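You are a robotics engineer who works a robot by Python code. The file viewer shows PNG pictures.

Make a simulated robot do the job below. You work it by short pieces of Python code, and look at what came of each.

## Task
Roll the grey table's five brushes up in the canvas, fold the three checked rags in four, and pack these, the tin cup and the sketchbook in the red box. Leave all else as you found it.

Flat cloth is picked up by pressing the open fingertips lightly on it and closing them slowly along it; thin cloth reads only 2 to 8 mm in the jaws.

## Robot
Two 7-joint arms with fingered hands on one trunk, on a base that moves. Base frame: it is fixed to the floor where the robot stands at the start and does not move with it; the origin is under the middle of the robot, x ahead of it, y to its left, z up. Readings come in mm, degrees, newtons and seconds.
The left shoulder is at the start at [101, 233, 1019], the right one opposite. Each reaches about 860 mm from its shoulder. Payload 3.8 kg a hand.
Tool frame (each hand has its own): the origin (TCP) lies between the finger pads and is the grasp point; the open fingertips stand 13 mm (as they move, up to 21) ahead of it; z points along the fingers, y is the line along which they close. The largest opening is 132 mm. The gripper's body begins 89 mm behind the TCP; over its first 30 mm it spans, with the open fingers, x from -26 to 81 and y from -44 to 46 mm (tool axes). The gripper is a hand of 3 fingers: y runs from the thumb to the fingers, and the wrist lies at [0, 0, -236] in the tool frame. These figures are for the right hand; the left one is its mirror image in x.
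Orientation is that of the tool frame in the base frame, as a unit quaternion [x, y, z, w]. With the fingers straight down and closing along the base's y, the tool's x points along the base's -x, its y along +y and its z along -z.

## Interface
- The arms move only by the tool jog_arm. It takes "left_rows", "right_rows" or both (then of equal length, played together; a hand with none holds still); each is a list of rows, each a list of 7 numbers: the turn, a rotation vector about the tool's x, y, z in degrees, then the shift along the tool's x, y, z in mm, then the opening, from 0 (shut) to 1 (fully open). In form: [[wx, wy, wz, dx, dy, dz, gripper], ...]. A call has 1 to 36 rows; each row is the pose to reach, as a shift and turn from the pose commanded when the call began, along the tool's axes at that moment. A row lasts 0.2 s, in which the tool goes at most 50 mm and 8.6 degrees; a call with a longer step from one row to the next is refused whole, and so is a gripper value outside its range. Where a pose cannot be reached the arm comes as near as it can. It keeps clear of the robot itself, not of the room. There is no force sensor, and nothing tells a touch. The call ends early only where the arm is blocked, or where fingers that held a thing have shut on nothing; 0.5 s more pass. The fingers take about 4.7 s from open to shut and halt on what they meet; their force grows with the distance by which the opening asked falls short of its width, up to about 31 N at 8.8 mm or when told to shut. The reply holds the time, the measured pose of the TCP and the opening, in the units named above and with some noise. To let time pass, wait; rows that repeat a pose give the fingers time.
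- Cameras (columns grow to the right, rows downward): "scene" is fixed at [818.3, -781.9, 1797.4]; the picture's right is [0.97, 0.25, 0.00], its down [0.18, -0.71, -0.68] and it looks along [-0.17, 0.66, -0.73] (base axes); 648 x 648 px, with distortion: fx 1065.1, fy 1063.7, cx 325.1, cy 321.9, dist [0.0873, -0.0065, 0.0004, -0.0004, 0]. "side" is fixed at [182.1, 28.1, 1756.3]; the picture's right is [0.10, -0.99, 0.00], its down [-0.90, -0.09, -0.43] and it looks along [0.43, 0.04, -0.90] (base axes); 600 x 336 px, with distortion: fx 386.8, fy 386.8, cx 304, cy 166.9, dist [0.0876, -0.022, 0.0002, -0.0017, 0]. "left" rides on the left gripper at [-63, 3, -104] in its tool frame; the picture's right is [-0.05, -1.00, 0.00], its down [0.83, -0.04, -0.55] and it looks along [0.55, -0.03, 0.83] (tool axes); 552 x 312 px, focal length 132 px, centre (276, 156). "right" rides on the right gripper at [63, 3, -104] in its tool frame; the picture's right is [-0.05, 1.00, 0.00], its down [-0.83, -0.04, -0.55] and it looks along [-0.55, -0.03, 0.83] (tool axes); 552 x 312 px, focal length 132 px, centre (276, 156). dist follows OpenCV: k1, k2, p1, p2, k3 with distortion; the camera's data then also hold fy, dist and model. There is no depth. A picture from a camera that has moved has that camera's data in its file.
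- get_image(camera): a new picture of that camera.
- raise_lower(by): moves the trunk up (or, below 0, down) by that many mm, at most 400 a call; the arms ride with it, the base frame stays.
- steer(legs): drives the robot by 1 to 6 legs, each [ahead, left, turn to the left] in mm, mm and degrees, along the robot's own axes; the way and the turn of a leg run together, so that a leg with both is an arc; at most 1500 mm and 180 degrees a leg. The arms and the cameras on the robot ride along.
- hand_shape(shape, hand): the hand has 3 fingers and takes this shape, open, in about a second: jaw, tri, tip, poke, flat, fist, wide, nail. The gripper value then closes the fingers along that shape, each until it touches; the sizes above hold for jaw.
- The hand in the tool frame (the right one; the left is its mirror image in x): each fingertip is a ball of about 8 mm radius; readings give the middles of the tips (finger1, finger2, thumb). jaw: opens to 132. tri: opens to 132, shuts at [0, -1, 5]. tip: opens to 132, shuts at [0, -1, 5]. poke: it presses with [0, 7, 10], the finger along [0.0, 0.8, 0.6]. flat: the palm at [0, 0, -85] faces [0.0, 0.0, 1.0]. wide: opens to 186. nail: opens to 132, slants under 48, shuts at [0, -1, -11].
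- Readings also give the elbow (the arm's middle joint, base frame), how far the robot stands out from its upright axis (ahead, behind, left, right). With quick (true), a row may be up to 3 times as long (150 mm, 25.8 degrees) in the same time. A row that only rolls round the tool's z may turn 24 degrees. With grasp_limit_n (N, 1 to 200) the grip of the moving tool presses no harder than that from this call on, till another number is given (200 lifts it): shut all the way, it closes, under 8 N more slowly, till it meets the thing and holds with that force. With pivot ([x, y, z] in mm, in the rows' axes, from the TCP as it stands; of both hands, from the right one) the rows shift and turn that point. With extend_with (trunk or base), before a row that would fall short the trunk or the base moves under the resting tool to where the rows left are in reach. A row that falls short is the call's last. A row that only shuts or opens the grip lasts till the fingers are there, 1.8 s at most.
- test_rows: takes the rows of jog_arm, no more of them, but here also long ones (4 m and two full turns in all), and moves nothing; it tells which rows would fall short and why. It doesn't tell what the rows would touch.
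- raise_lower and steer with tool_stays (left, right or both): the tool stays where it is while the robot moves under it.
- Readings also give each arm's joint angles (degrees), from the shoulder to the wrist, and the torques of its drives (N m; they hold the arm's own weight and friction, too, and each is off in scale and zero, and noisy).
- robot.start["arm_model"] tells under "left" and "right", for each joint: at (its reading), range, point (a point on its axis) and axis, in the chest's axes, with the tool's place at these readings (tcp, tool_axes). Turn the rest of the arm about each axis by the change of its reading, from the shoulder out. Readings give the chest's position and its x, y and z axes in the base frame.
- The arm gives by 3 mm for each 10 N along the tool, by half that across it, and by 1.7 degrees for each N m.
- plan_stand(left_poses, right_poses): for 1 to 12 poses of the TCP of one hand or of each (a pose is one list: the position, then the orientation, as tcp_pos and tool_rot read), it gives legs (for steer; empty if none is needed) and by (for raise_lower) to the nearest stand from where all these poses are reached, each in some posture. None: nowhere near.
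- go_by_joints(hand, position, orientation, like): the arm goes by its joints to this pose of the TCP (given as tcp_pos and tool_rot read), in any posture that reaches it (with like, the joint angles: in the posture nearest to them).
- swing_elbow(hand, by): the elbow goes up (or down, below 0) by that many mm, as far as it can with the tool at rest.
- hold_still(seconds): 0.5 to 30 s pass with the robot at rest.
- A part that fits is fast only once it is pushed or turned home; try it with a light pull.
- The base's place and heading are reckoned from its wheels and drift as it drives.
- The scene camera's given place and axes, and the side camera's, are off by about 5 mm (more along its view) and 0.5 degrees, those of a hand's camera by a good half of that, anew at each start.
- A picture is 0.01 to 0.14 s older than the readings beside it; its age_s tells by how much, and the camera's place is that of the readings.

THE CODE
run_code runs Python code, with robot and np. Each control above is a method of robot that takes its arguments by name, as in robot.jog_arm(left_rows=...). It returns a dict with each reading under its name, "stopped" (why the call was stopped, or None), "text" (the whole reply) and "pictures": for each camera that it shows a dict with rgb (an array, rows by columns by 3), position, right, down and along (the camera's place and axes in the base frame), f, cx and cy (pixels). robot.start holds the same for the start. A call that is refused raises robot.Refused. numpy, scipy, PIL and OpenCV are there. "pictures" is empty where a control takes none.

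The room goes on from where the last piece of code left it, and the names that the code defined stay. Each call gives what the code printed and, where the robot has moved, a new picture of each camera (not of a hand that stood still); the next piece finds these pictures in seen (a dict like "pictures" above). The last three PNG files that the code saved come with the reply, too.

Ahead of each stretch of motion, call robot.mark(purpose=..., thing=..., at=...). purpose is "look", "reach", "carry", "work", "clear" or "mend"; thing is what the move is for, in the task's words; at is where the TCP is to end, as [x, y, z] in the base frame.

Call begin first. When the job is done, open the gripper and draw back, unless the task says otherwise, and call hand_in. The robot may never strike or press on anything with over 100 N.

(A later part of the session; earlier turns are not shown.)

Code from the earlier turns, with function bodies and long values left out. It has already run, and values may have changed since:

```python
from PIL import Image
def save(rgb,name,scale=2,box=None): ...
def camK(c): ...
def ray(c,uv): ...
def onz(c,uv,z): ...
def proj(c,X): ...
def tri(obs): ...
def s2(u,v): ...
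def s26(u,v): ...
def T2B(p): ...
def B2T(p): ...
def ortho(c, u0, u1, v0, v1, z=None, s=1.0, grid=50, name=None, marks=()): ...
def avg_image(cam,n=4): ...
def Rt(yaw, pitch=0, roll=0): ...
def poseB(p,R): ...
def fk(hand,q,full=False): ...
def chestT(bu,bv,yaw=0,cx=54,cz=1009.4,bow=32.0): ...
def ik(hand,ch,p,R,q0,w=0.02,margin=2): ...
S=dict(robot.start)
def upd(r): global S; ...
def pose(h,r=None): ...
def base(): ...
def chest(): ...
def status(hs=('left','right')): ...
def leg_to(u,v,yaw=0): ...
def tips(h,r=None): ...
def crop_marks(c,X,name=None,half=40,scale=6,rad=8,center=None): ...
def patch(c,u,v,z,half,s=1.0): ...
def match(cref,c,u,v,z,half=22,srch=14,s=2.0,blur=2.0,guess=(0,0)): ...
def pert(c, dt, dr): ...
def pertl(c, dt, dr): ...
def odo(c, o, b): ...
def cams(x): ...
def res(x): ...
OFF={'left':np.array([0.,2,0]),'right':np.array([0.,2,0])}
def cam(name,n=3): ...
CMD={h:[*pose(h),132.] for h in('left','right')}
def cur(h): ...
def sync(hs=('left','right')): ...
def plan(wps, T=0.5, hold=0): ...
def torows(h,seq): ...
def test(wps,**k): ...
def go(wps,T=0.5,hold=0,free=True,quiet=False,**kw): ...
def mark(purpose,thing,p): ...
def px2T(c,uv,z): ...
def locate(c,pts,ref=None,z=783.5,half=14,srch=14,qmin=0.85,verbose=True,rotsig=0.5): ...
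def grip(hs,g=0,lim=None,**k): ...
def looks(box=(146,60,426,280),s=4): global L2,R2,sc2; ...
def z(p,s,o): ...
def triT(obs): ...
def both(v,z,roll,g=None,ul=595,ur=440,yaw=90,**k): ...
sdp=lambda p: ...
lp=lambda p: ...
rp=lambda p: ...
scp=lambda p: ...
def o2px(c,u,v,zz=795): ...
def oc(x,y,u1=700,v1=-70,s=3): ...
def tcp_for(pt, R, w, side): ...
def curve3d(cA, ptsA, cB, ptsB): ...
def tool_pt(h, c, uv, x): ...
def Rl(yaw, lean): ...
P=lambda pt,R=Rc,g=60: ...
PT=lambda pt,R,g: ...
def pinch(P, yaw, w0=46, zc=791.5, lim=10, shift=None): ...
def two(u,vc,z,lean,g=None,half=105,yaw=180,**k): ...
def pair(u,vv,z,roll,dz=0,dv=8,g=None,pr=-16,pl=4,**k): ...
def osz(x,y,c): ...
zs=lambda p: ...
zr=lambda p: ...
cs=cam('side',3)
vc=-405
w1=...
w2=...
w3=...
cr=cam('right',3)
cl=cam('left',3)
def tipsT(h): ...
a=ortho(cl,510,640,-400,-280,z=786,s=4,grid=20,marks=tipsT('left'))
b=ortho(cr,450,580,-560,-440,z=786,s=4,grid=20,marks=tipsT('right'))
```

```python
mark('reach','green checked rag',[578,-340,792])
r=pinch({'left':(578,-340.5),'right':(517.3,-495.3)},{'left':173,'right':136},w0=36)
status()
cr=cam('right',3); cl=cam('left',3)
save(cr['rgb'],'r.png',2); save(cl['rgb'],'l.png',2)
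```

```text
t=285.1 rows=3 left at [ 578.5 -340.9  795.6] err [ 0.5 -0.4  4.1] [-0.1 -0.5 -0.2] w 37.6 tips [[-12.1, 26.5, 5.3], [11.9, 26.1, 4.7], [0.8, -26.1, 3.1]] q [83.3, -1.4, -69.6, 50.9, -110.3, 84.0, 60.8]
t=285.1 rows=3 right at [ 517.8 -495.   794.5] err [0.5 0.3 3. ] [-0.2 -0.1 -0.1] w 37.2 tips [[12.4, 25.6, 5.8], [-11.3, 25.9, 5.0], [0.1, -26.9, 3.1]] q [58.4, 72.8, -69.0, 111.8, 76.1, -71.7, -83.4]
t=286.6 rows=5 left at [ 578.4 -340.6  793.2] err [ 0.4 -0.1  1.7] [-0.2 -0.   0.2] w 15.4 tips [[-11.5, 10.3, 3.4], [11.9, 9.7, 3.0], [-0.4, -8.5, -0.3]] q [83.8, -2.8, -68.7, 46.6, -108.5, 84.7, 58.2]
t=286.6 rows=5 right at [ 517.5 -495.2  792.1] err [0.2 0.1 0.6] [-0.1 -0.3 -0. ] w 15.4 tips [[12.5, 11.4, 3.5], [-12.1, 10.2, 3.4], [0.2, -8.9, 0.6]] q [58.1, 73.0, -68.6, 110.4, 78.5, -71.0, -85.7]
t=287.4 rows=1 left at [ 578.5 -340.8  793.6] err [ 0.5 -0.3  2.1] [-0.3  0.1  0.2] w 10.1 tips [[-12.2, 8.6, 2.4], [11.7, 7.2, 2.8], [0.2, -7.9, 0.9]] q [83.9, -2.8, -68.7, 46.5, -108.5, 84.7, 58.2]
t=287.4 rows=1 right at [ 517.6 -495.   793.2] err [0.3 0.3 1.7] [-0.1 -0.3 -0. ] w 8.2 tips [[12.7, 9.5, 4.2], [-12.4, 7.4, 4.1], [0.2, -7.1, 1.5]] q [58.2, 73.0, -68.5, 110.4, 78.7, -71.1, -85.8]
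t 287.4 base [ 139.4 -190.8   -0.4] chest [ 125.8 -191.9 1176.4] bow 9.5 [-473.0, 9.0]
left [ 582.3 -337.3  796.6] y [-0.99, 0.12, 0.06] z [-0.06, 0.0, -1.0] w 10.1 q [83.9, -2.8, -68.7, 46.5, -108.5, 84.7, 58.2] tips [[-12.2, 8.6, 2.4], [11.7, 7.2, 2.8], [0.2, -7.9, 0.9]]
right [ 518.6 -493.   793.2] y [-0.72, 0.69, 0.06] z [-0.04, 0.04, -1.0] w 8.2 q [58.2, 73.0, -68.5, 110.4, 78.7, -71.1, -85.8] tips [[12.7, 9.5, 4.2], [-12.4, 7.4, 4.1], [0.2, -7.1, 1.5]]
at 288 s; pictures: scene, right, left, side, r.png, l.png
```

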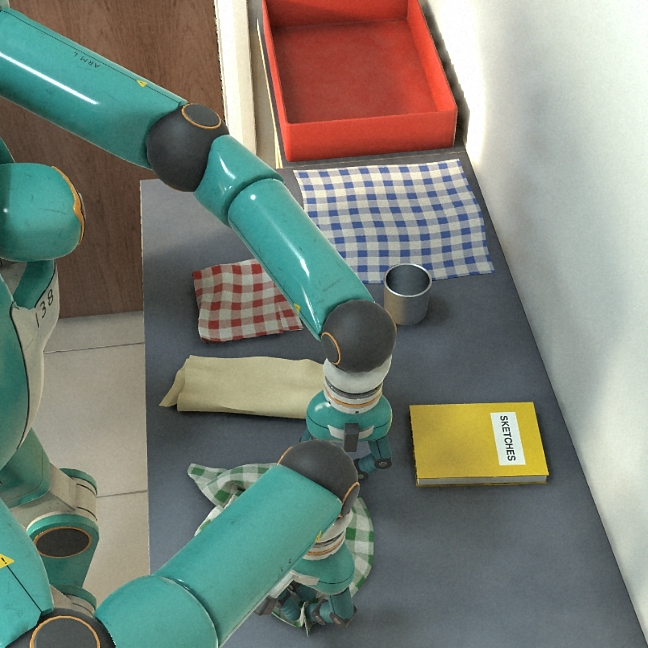

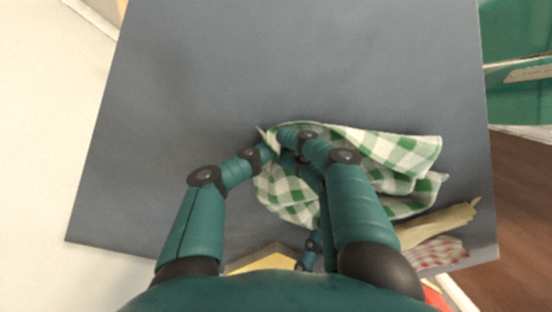

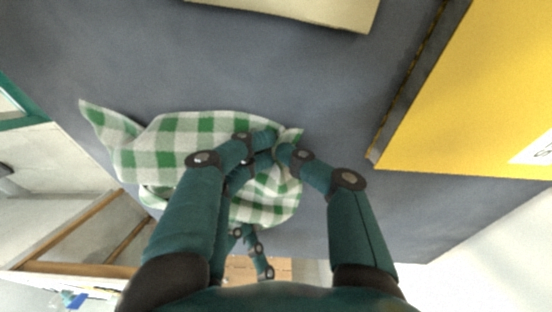

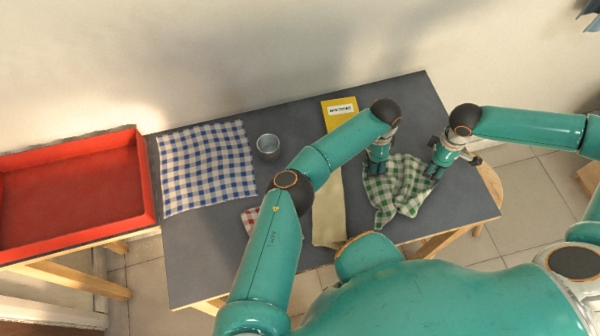

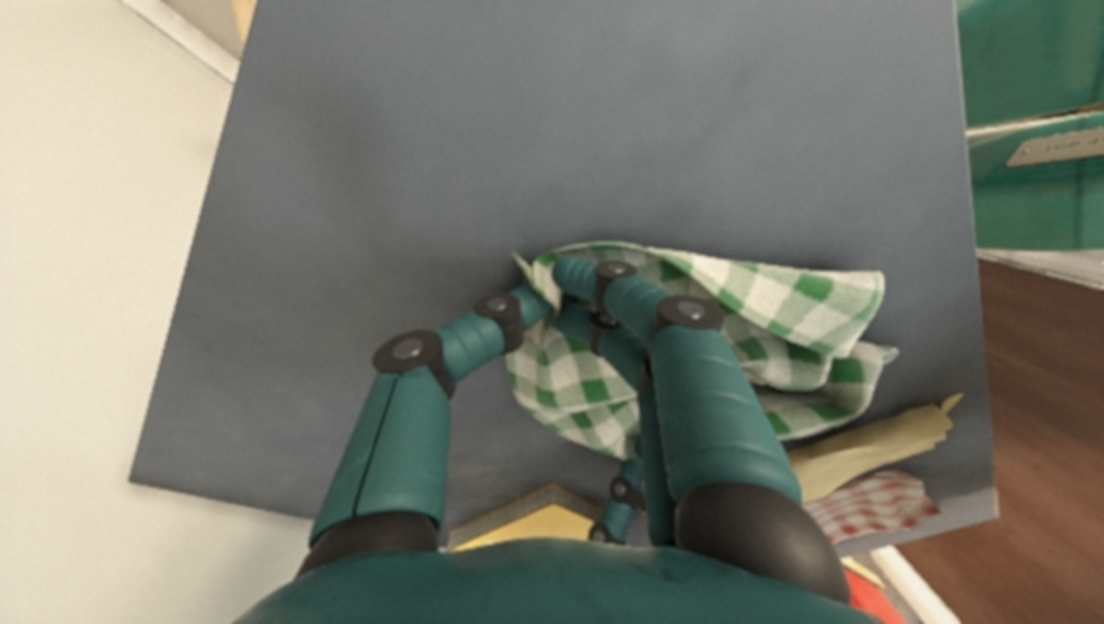

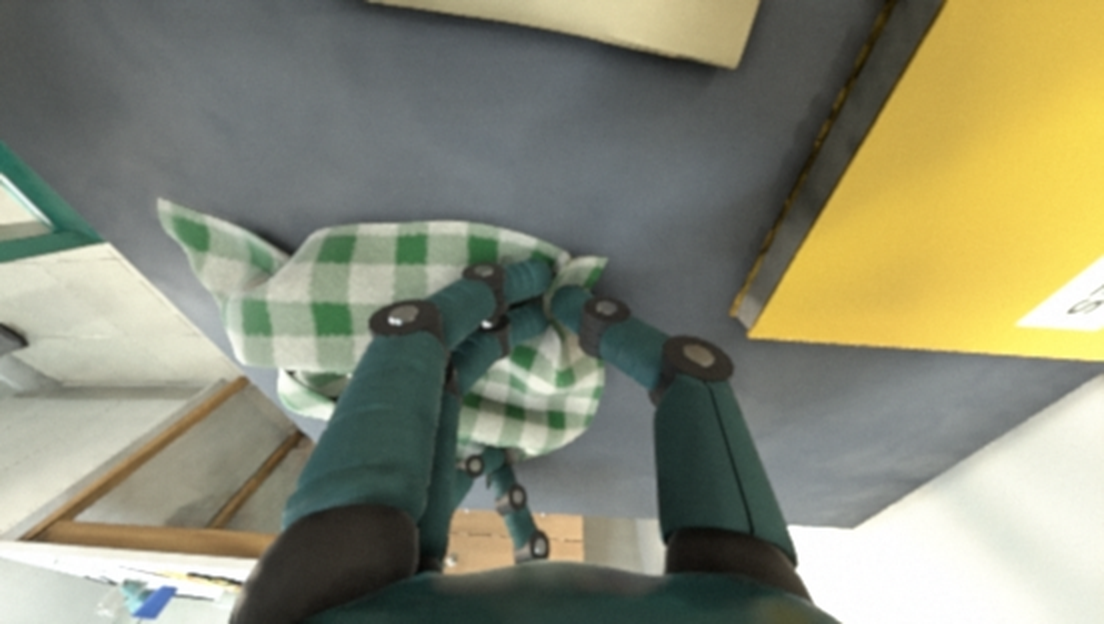

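```python
mark('work','green checked rag',[548,-303,1010])
go(w2,T=0.4)
cs=cam('side',3); cc=cam('scene',3); cr=cam('right',3); cl=cam('left',3)
save(cr['rgb'],'r.png',2); save(cl['rgb'],'l.png',2); save(cs['rgb'],'s.png',6,(340,120,490,250))
```

```text
t=290.0 rows=10 left at [ 548.4 -302.8 1010.2] err [0.4 0.2 0.2] [ 0.1  0.2 -0.1] w 7.6 tips [[-12.0, 8.9, 4.3], [11.6, 8.5, 3.7], [0.9, -7.2, 1.7]] q [99.9, 16.1, -62.1, 79.2, -92.2, 100.8, 83.6]
t=290.0 rows=10 right at [ 547.2 -507.1 1010.5] err [-0.8 -0.1  0.5] [ 0.2 -0.1 -0.2] w 4.8 tips [[12.3, 6.9, 4.2], [-11.5, 6.7, 3.9], [0.2, -7.1, 1.5]] q [79.4, 82.9, -58.8, 112.4, 99.0, -92.2, -131.7]
at 291 s; pictures: scene, right, left, side, r.png, l.png, s.png
```

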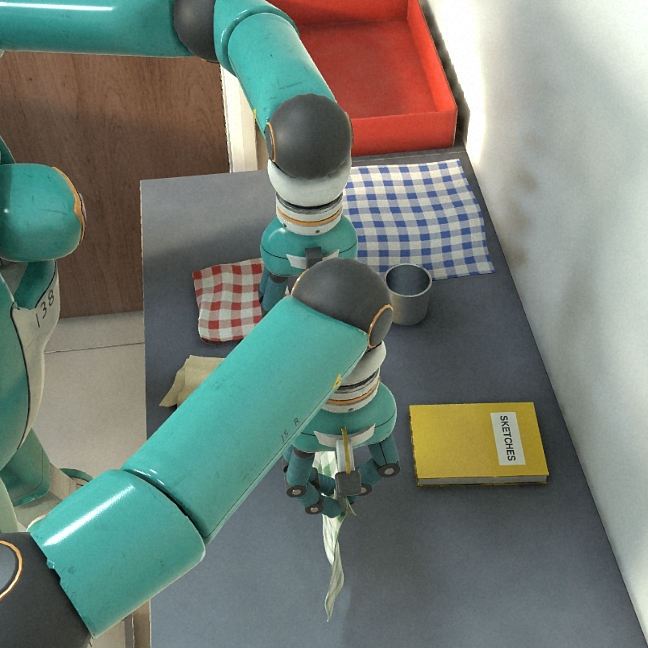

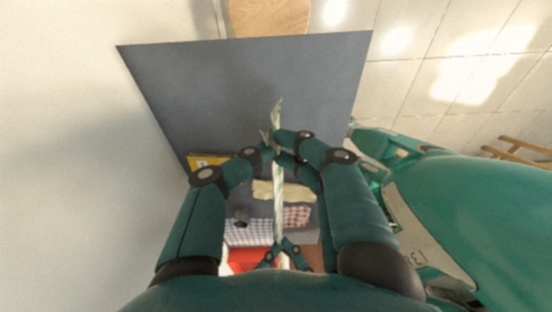

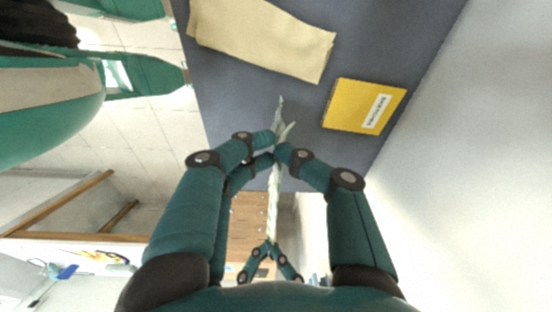

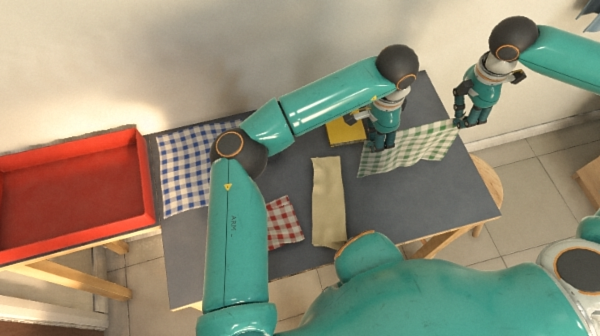

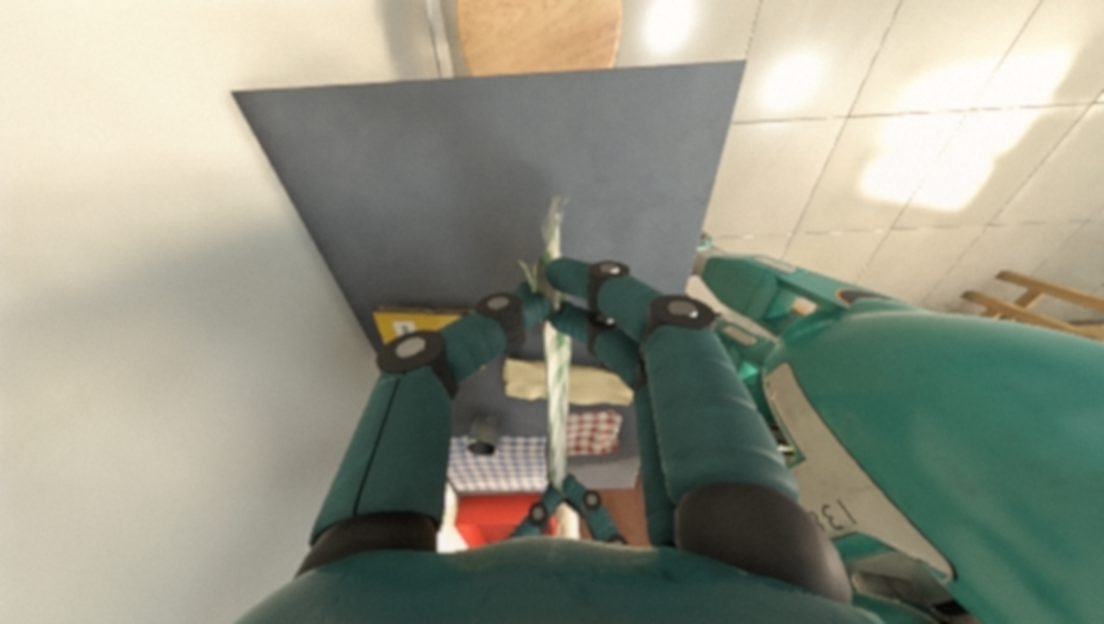

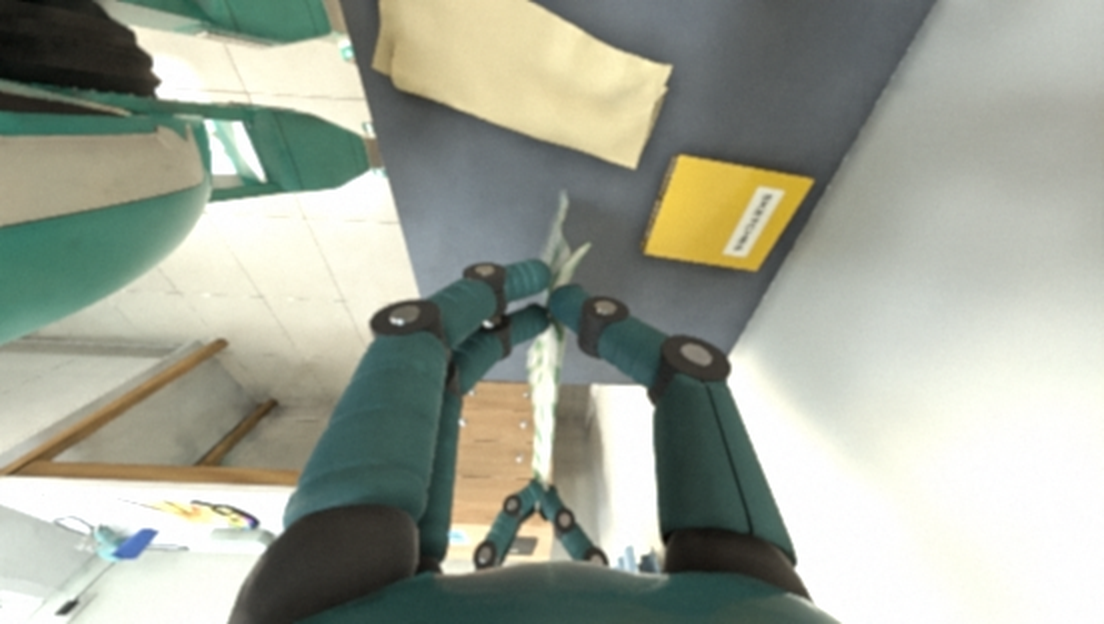

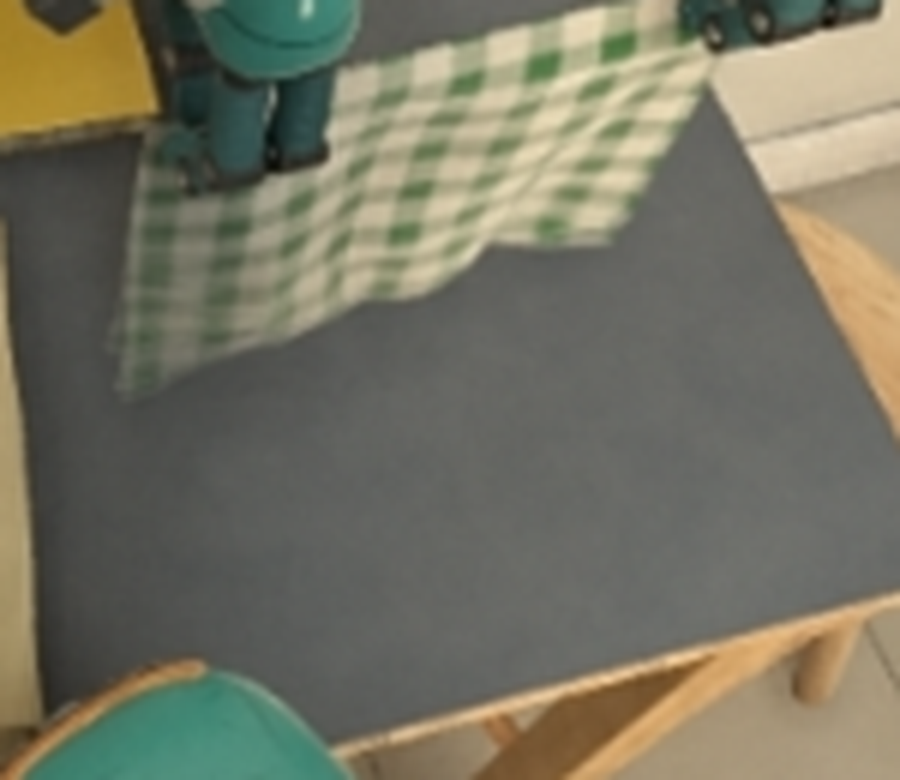

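```python
zs=lambda p:z(p,6,(340,120))
print(triT([(cs,zs((122,397))),(cl,z((562,190),2,(0,0)))]))
print(triT([(cs,zs((614,243))),(cr,z((562,197),2,(0,0))),(cc,(328,620))]))
print(triT([(cs,zs((614,243))),(cc,(328,620))]))
save(cc['rgb'],'sc.png',5,(280,440,400,640))
a=save(cr['rgb'],'r.png',8,(240,85,320,185)); b=save(cl['rgb'],'l.png',8,(240,85,320,185))
```

```text
(array([ 555.6, -307.9,  718.7]), [6.9, 6.9])
(array([ 533.2, -521.8,  816.4]), [5.5, 6.8, 2.4])
(array([ 531.4, -525.2,  816. ]), [2.3, 2.3])
at 291 s; pictures: sc.png, r.png, l.png
```

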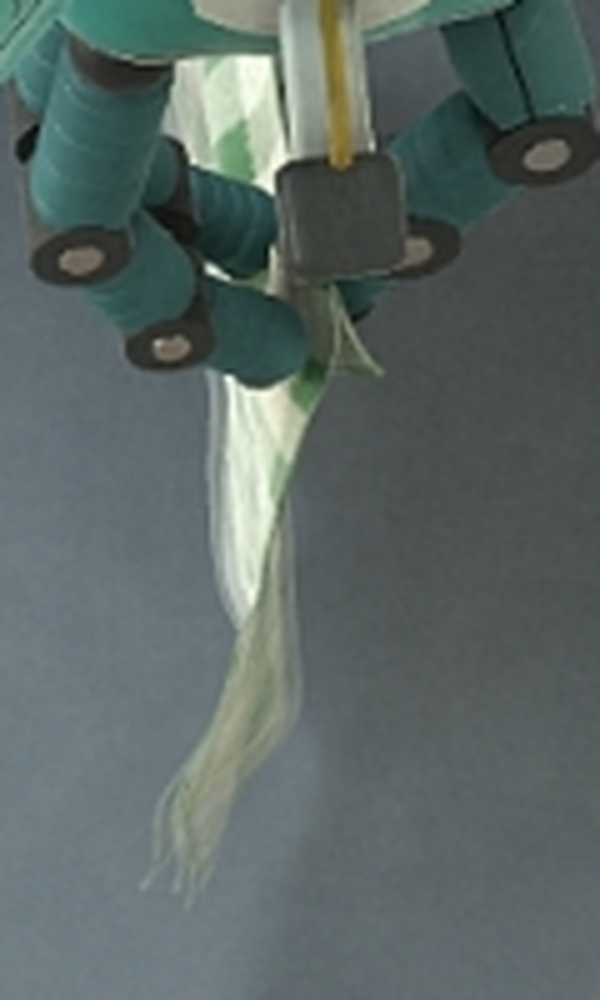

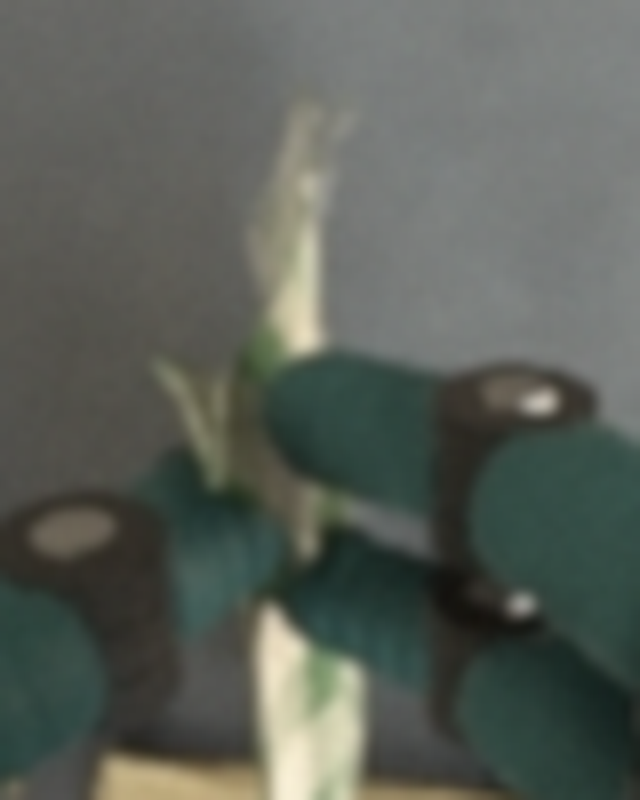

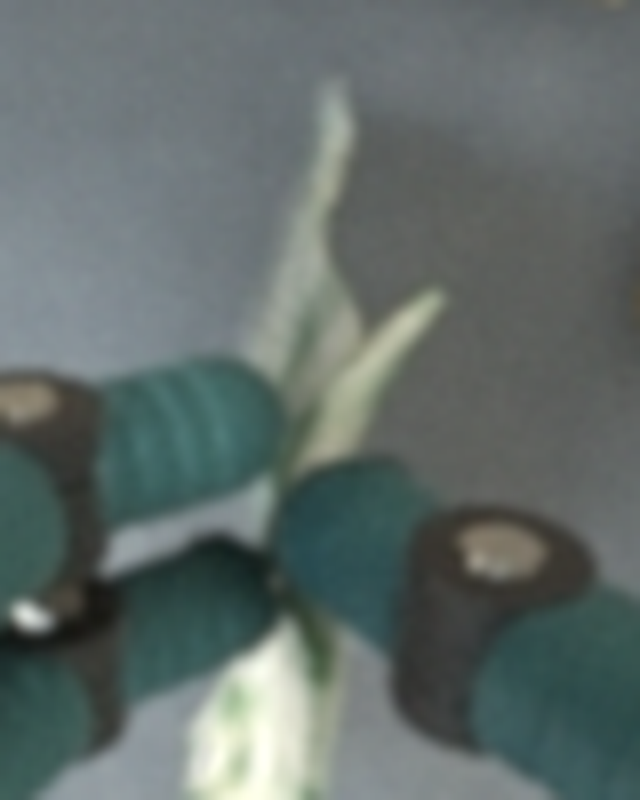

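```python
mark('work','green checked rag',[425,-303,872])
w3=[two(550,vc,985,0,half=102,v=90),two(535,vc,966,0,half=102,v=80),two(485,vc,922,0,half=102,v=90),two(424,vc,872,0,half=102,v=90)]
go(w3,T=0.4)
cs=cam('side',3); cc=cam('scene',3); cr=cam('right',3); cl=cam('left',3)
a=ortho(cl,380,600,-560,-250,z=784,s=2.2,grid=20); b=ortho(cr,380,600,-560,-250,z=784,s=2.2,grid=20)
c_=ortho(cs,380,600,-560,-250,z=784,s=2.2,grid=20); d=ortho(cc,380,600,-560,-250,z=784,s=2.2,grid=20)
Image.fromarray(np.vstack([np.hstack([a,b]),np.hstack([c_,d])])).save('o.png')
save(cr['rgb'],'r.png',2); save(cl['rgb'],'l.png',2)
```

```text
t=294.5 rows=13 left at [ 424.5 -303.5  871.6] err [ 0.5 -0.5 -0.4] [ 0.1  0.2 -0.1] w 7.6 tips [[-12.0, 8.9, 4.3], [11.6, 8.5, 3.7], [0.9, -7.2, 1.7]] q [86.4, 12.9, -74.3, 102.1, -104.0, 92.4, 105.6]
t=294.5 rows=13 right at [ 424.  -506.6  871.6] err [ 0.   0.4 -0.4] [0.2 0.1 0.2] w 3.0 tips [[12.3, 6.9, 4.2], [-11.5, 6.7, 3.9], [0.2, -7.1, 1.5]] q [59.9, 92.1, -67.3, 137.3, 79.9, -71.3, -118.5]
at 295 s; pictures: scene, right, left, side, o.png, r.png, l.png
```

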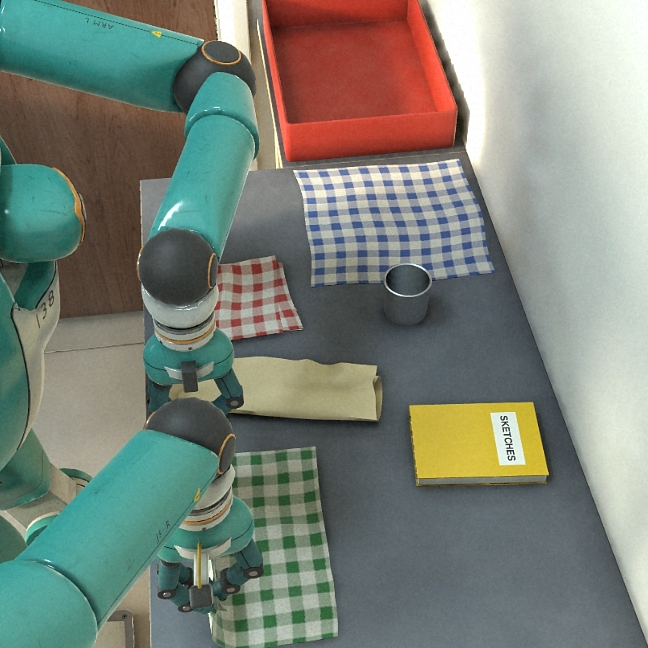

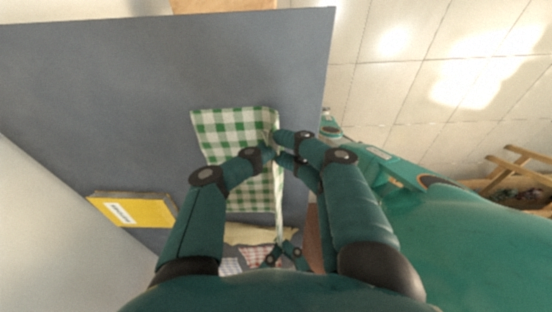

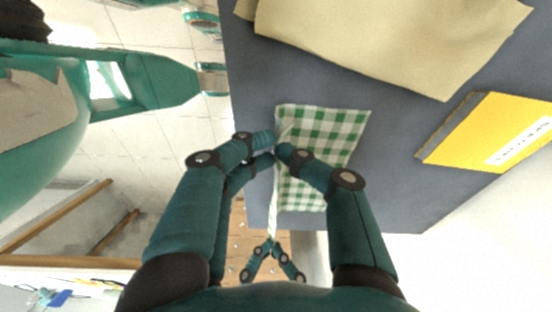

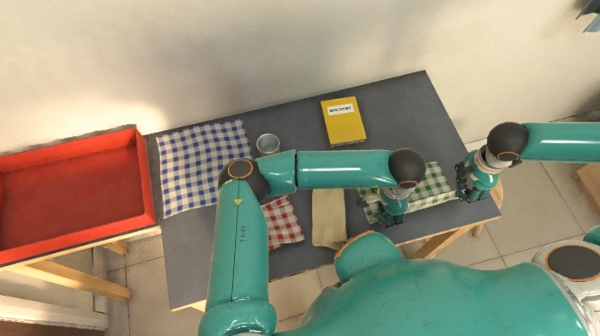

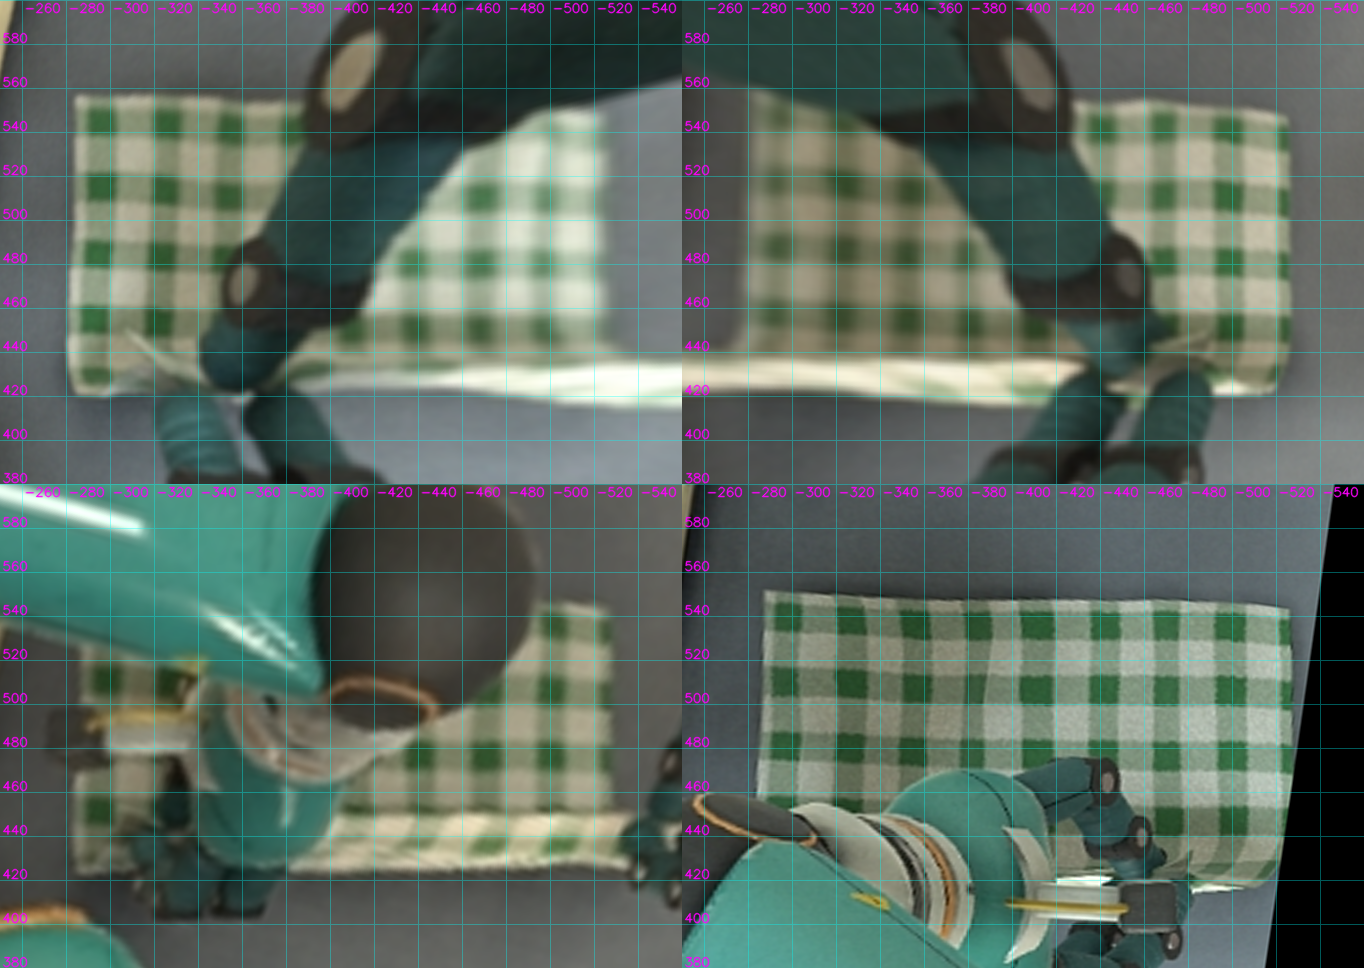

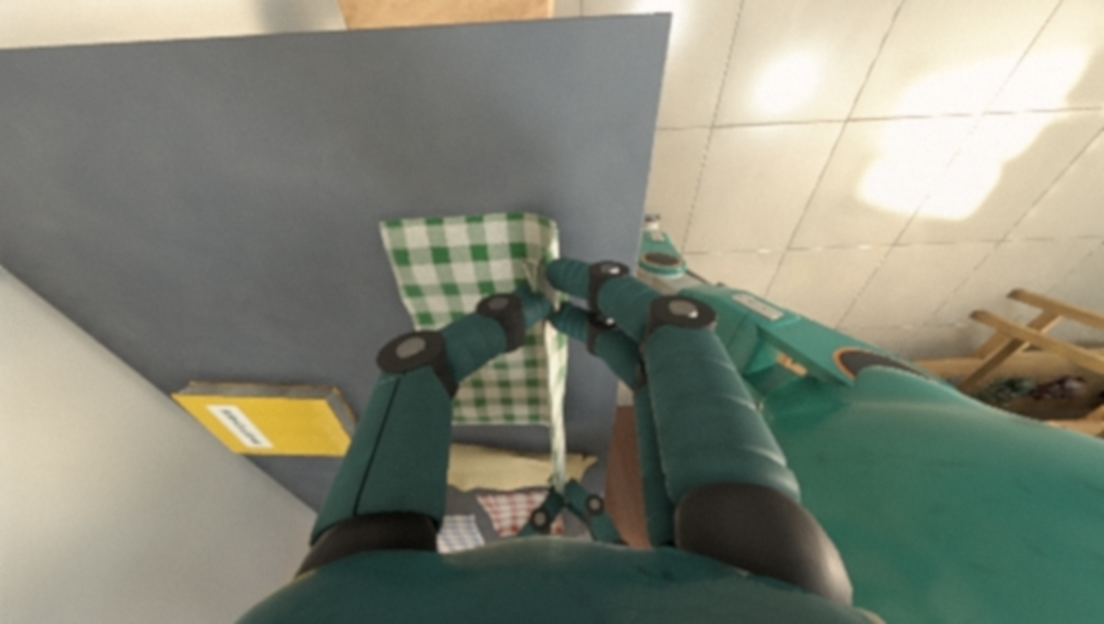

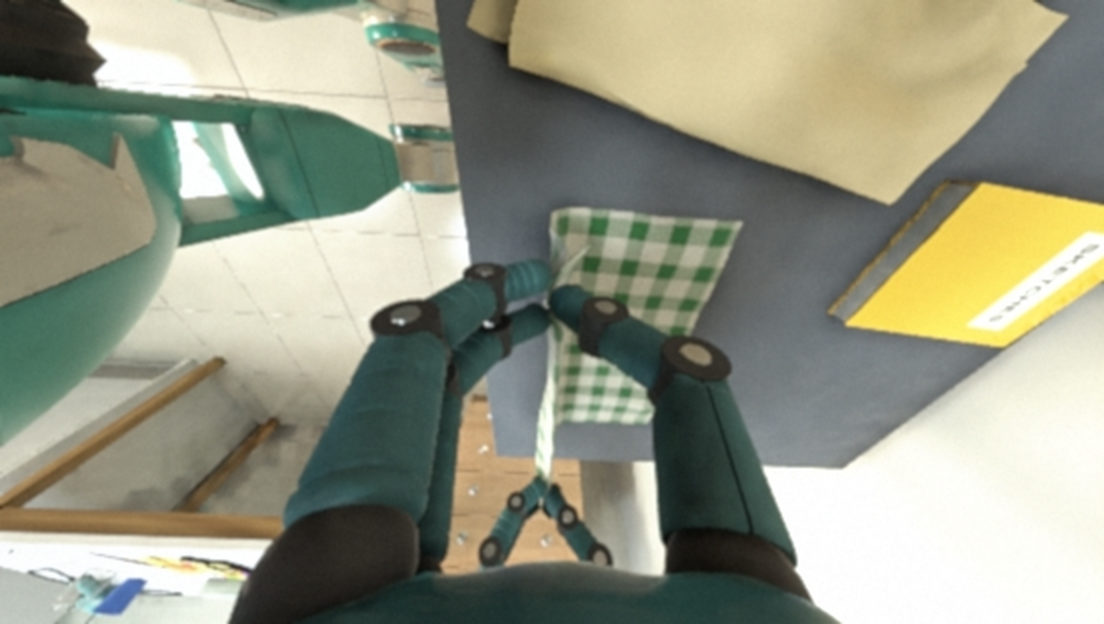

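```python
def twos(u,vc,z,lean,g=None,half=102,sk=0,**k):
    return {'left':([u+sk,vc+half,z],Rl(180-np.degrees(sk/half),lean),g),'right':([u-sk,vc-half,z],Rl(180-np.degrees(sk/half),lean),g),**k}
mark('work','green checked rag',[498,-304,801])
vc=-406
w=[twos(450,vc,864,0,sk=1,v=80),twos(478,vc,843,2,sk=2,v=80),twos(494,vc,818,3,sk=3,v=70),twos(495,vc,801,0,sk=3,v=50)]
go(w,T=0.4)
cs=cam('side',3); cc=cam('scene',3); cr=cam('right',3); cl=cam('left',3)
def quad(u0,u1,v0,v1,zz=786,s=2.2,name='o.png',cams=None):
    cams=cams or [cl,cr,cs,cc]
    ims=[ortho(c,u0,u1,v0,v1,z=zz,s=s,grid=20) for c in cams]
    Image.fromarray(np.vstack([np.hstack(ims[:2]),np.hstack(ims[2:])]) if len(ims)==4 else np.hstack(ims)).save(name)
quad(380,600,-560,-250)
save(cr['rgb'],'r.png',2); save(cl['rgb'],'l.png',2)
```

```text
t=296.9 rows=10 left at [ 498.5 -303.8  801.2] err [0.5 0.2 0.2] [-0.4 -0.1  0.2] w 7.8 tips [[-11.6, 9.1, 2.6], [12.2, 6.7, 3.6], [-0.6, -8.1, 2.4]] q [82.4, 11.9, -78.6, 84.8, -108.2, 83.6, 88.7]
t=296.9 rows=10 right at [ 492.5 -507.4  801.7] err [0.5 0.6 0.7] [-0.1 -0.3 -0.1] w 2.9 tips [[12.3, 6.9, 4.2], [-11.5, 6.7, 3.9], [0.2, -7.1, 1.5]] q [57.7, 78.4, -70.1, 119.0, 73.9, -69.8, -122.4]
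at 297 s; pictures: scene, right, left, side, o.png, r.png, l.png
```

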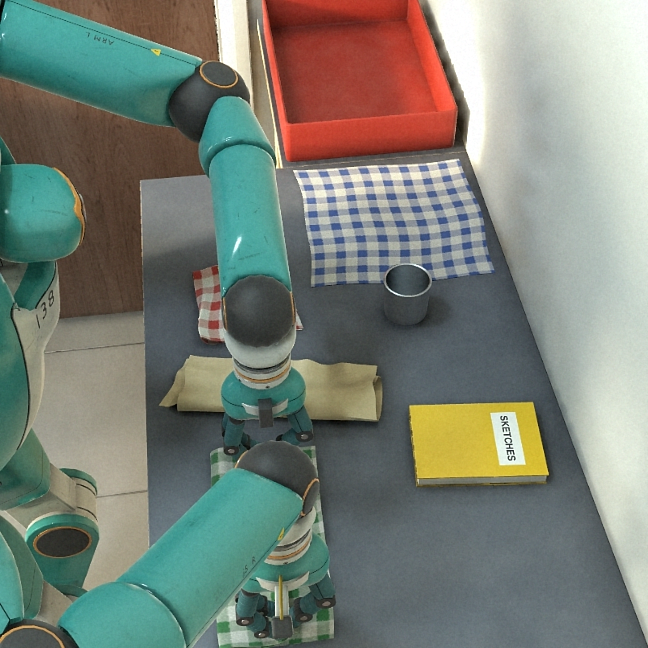

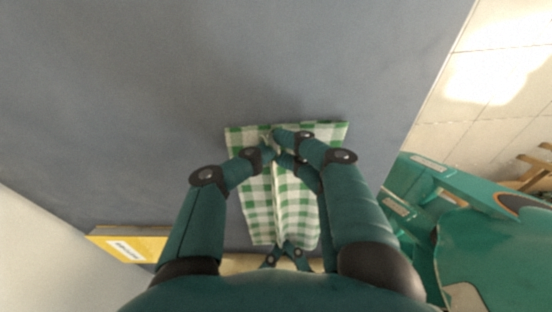

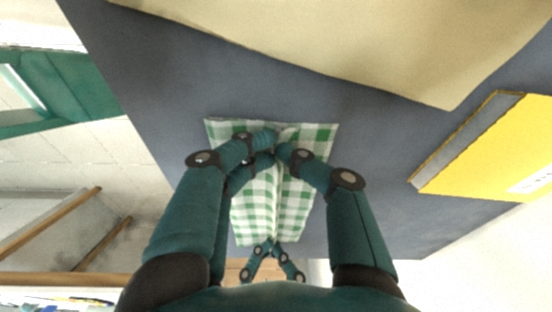

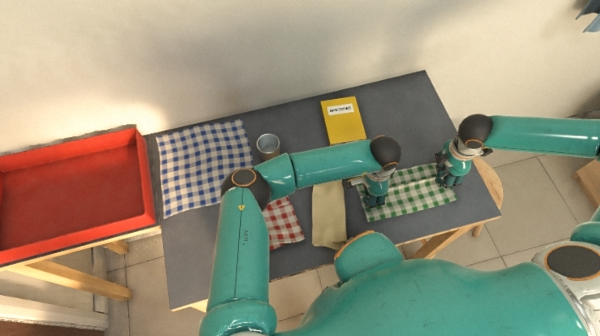

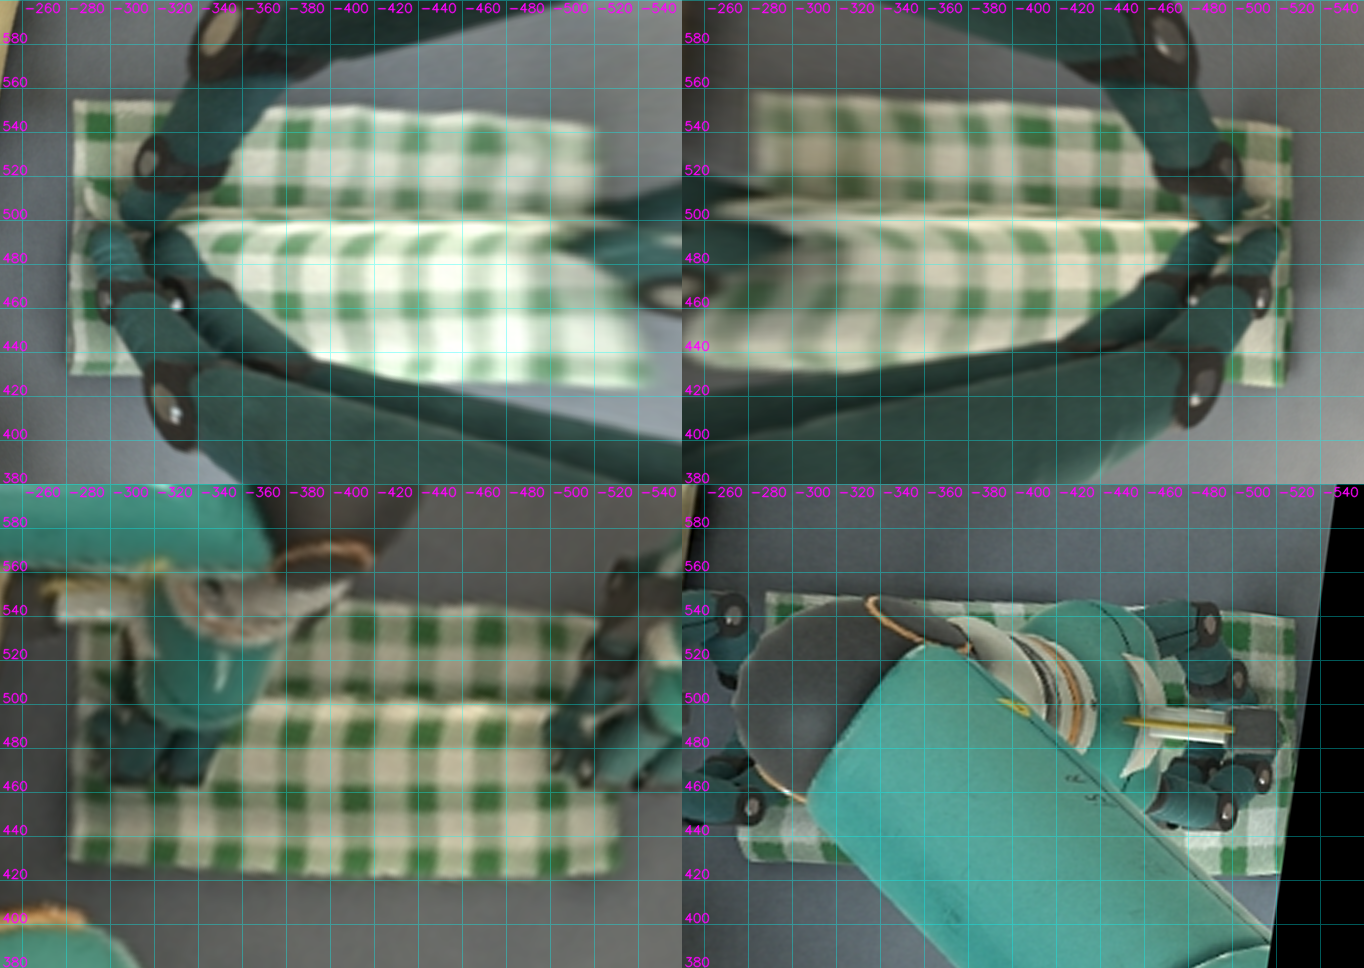

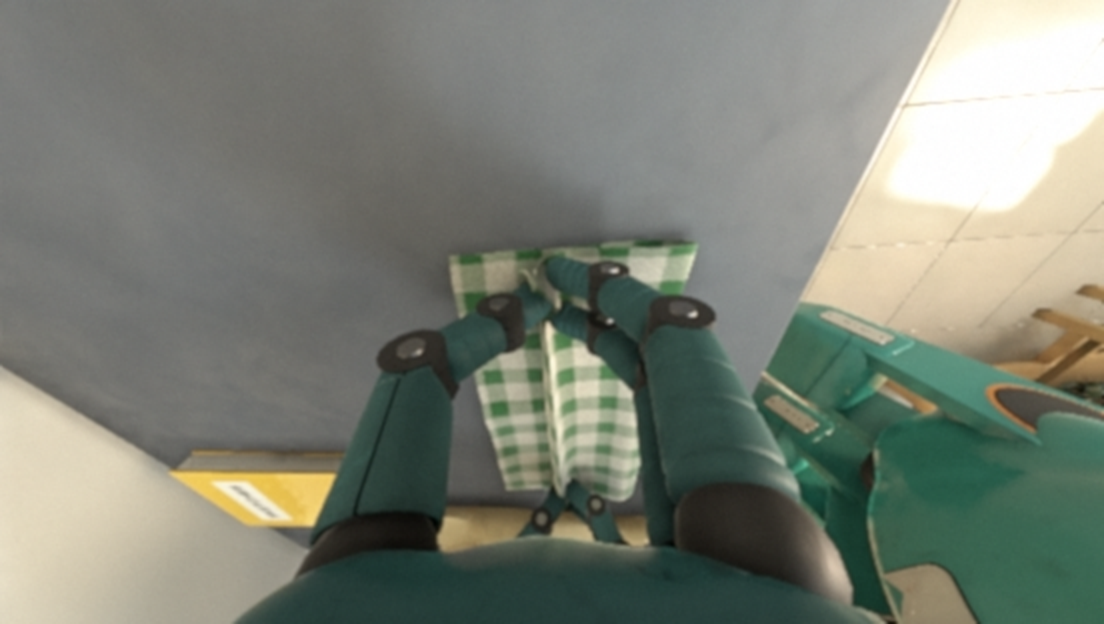

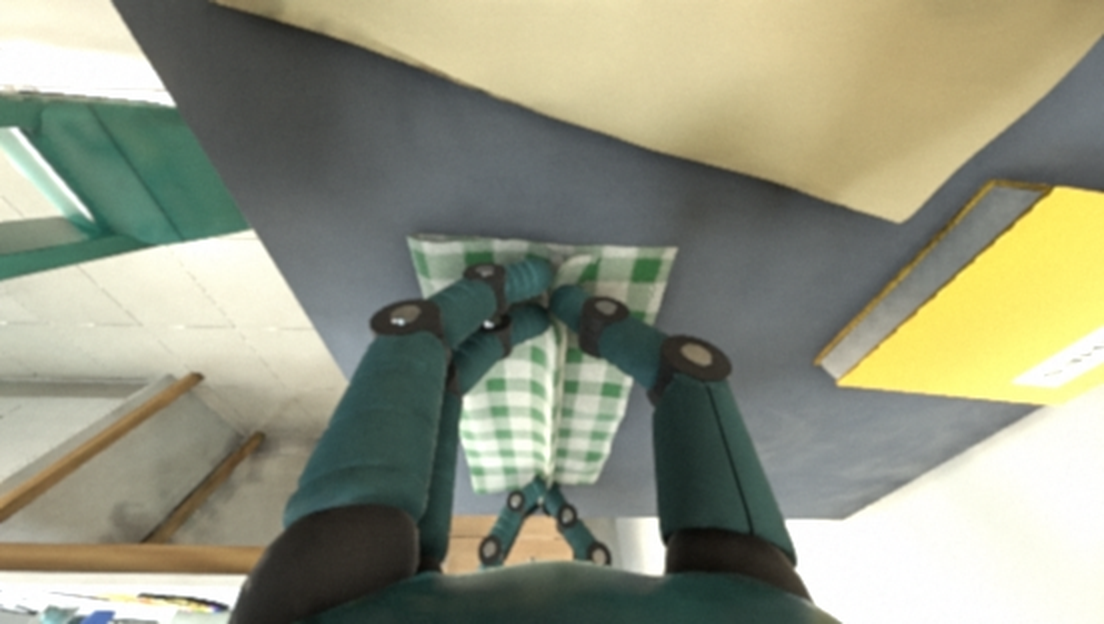

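```python
mark('work','green checked rag',[514,-304,797])
for h in('left','right'): CMD[h][2]=float(S[h+'_grip_width'])
w=[twos(494,vc,796,-3,g=8,sk=4,t=0.25),twos(510,vc,797,-1.5,g=38,sk=4,t=1.2),twos(512,vc,835,-1.5,g=40,sk=4,v=120)]
go(w,T=0.2)
cs=cam('side',3); cc=cam('scene',3); cr=cam('right',3); cl=cam('left',3)
quad(380,600,-560,-250)
save(cr['rgb'],'r.png',2); save(cl['rgb'],'l.png',2)
```

```text
t=299.3 rows=10 left at [ 516.5 -303.9  834.7] err [ 0.5  0.1 -0.3] [-0.2  0.  -0.2] w 38.4 tips [[-11.9, 26.4, 5.0], [12.4, 27.2, 4.6], [0.7, -29.3, 4.0]] q [85.2, 12.5, -75.5, 81.9, -103.5, 86.1, 84.0]
t=299.3 rows=10 right at [ 507.7 -508.8  834.2] err [-0.3 -0.8 -0.8] [-0.1  0.1  0. ] w 39.5 tips [[11.5, 28.1, 4.9], [-12.1, 28.1, 6.2], [-0.8, -29.2, 4.2]] q [62.6, 78.7, -69.7, 116.4, 81.0, -73.6, -125.4]
at 299 s; pictures: scene, right, left, side, o.png, r.png, l.png
```

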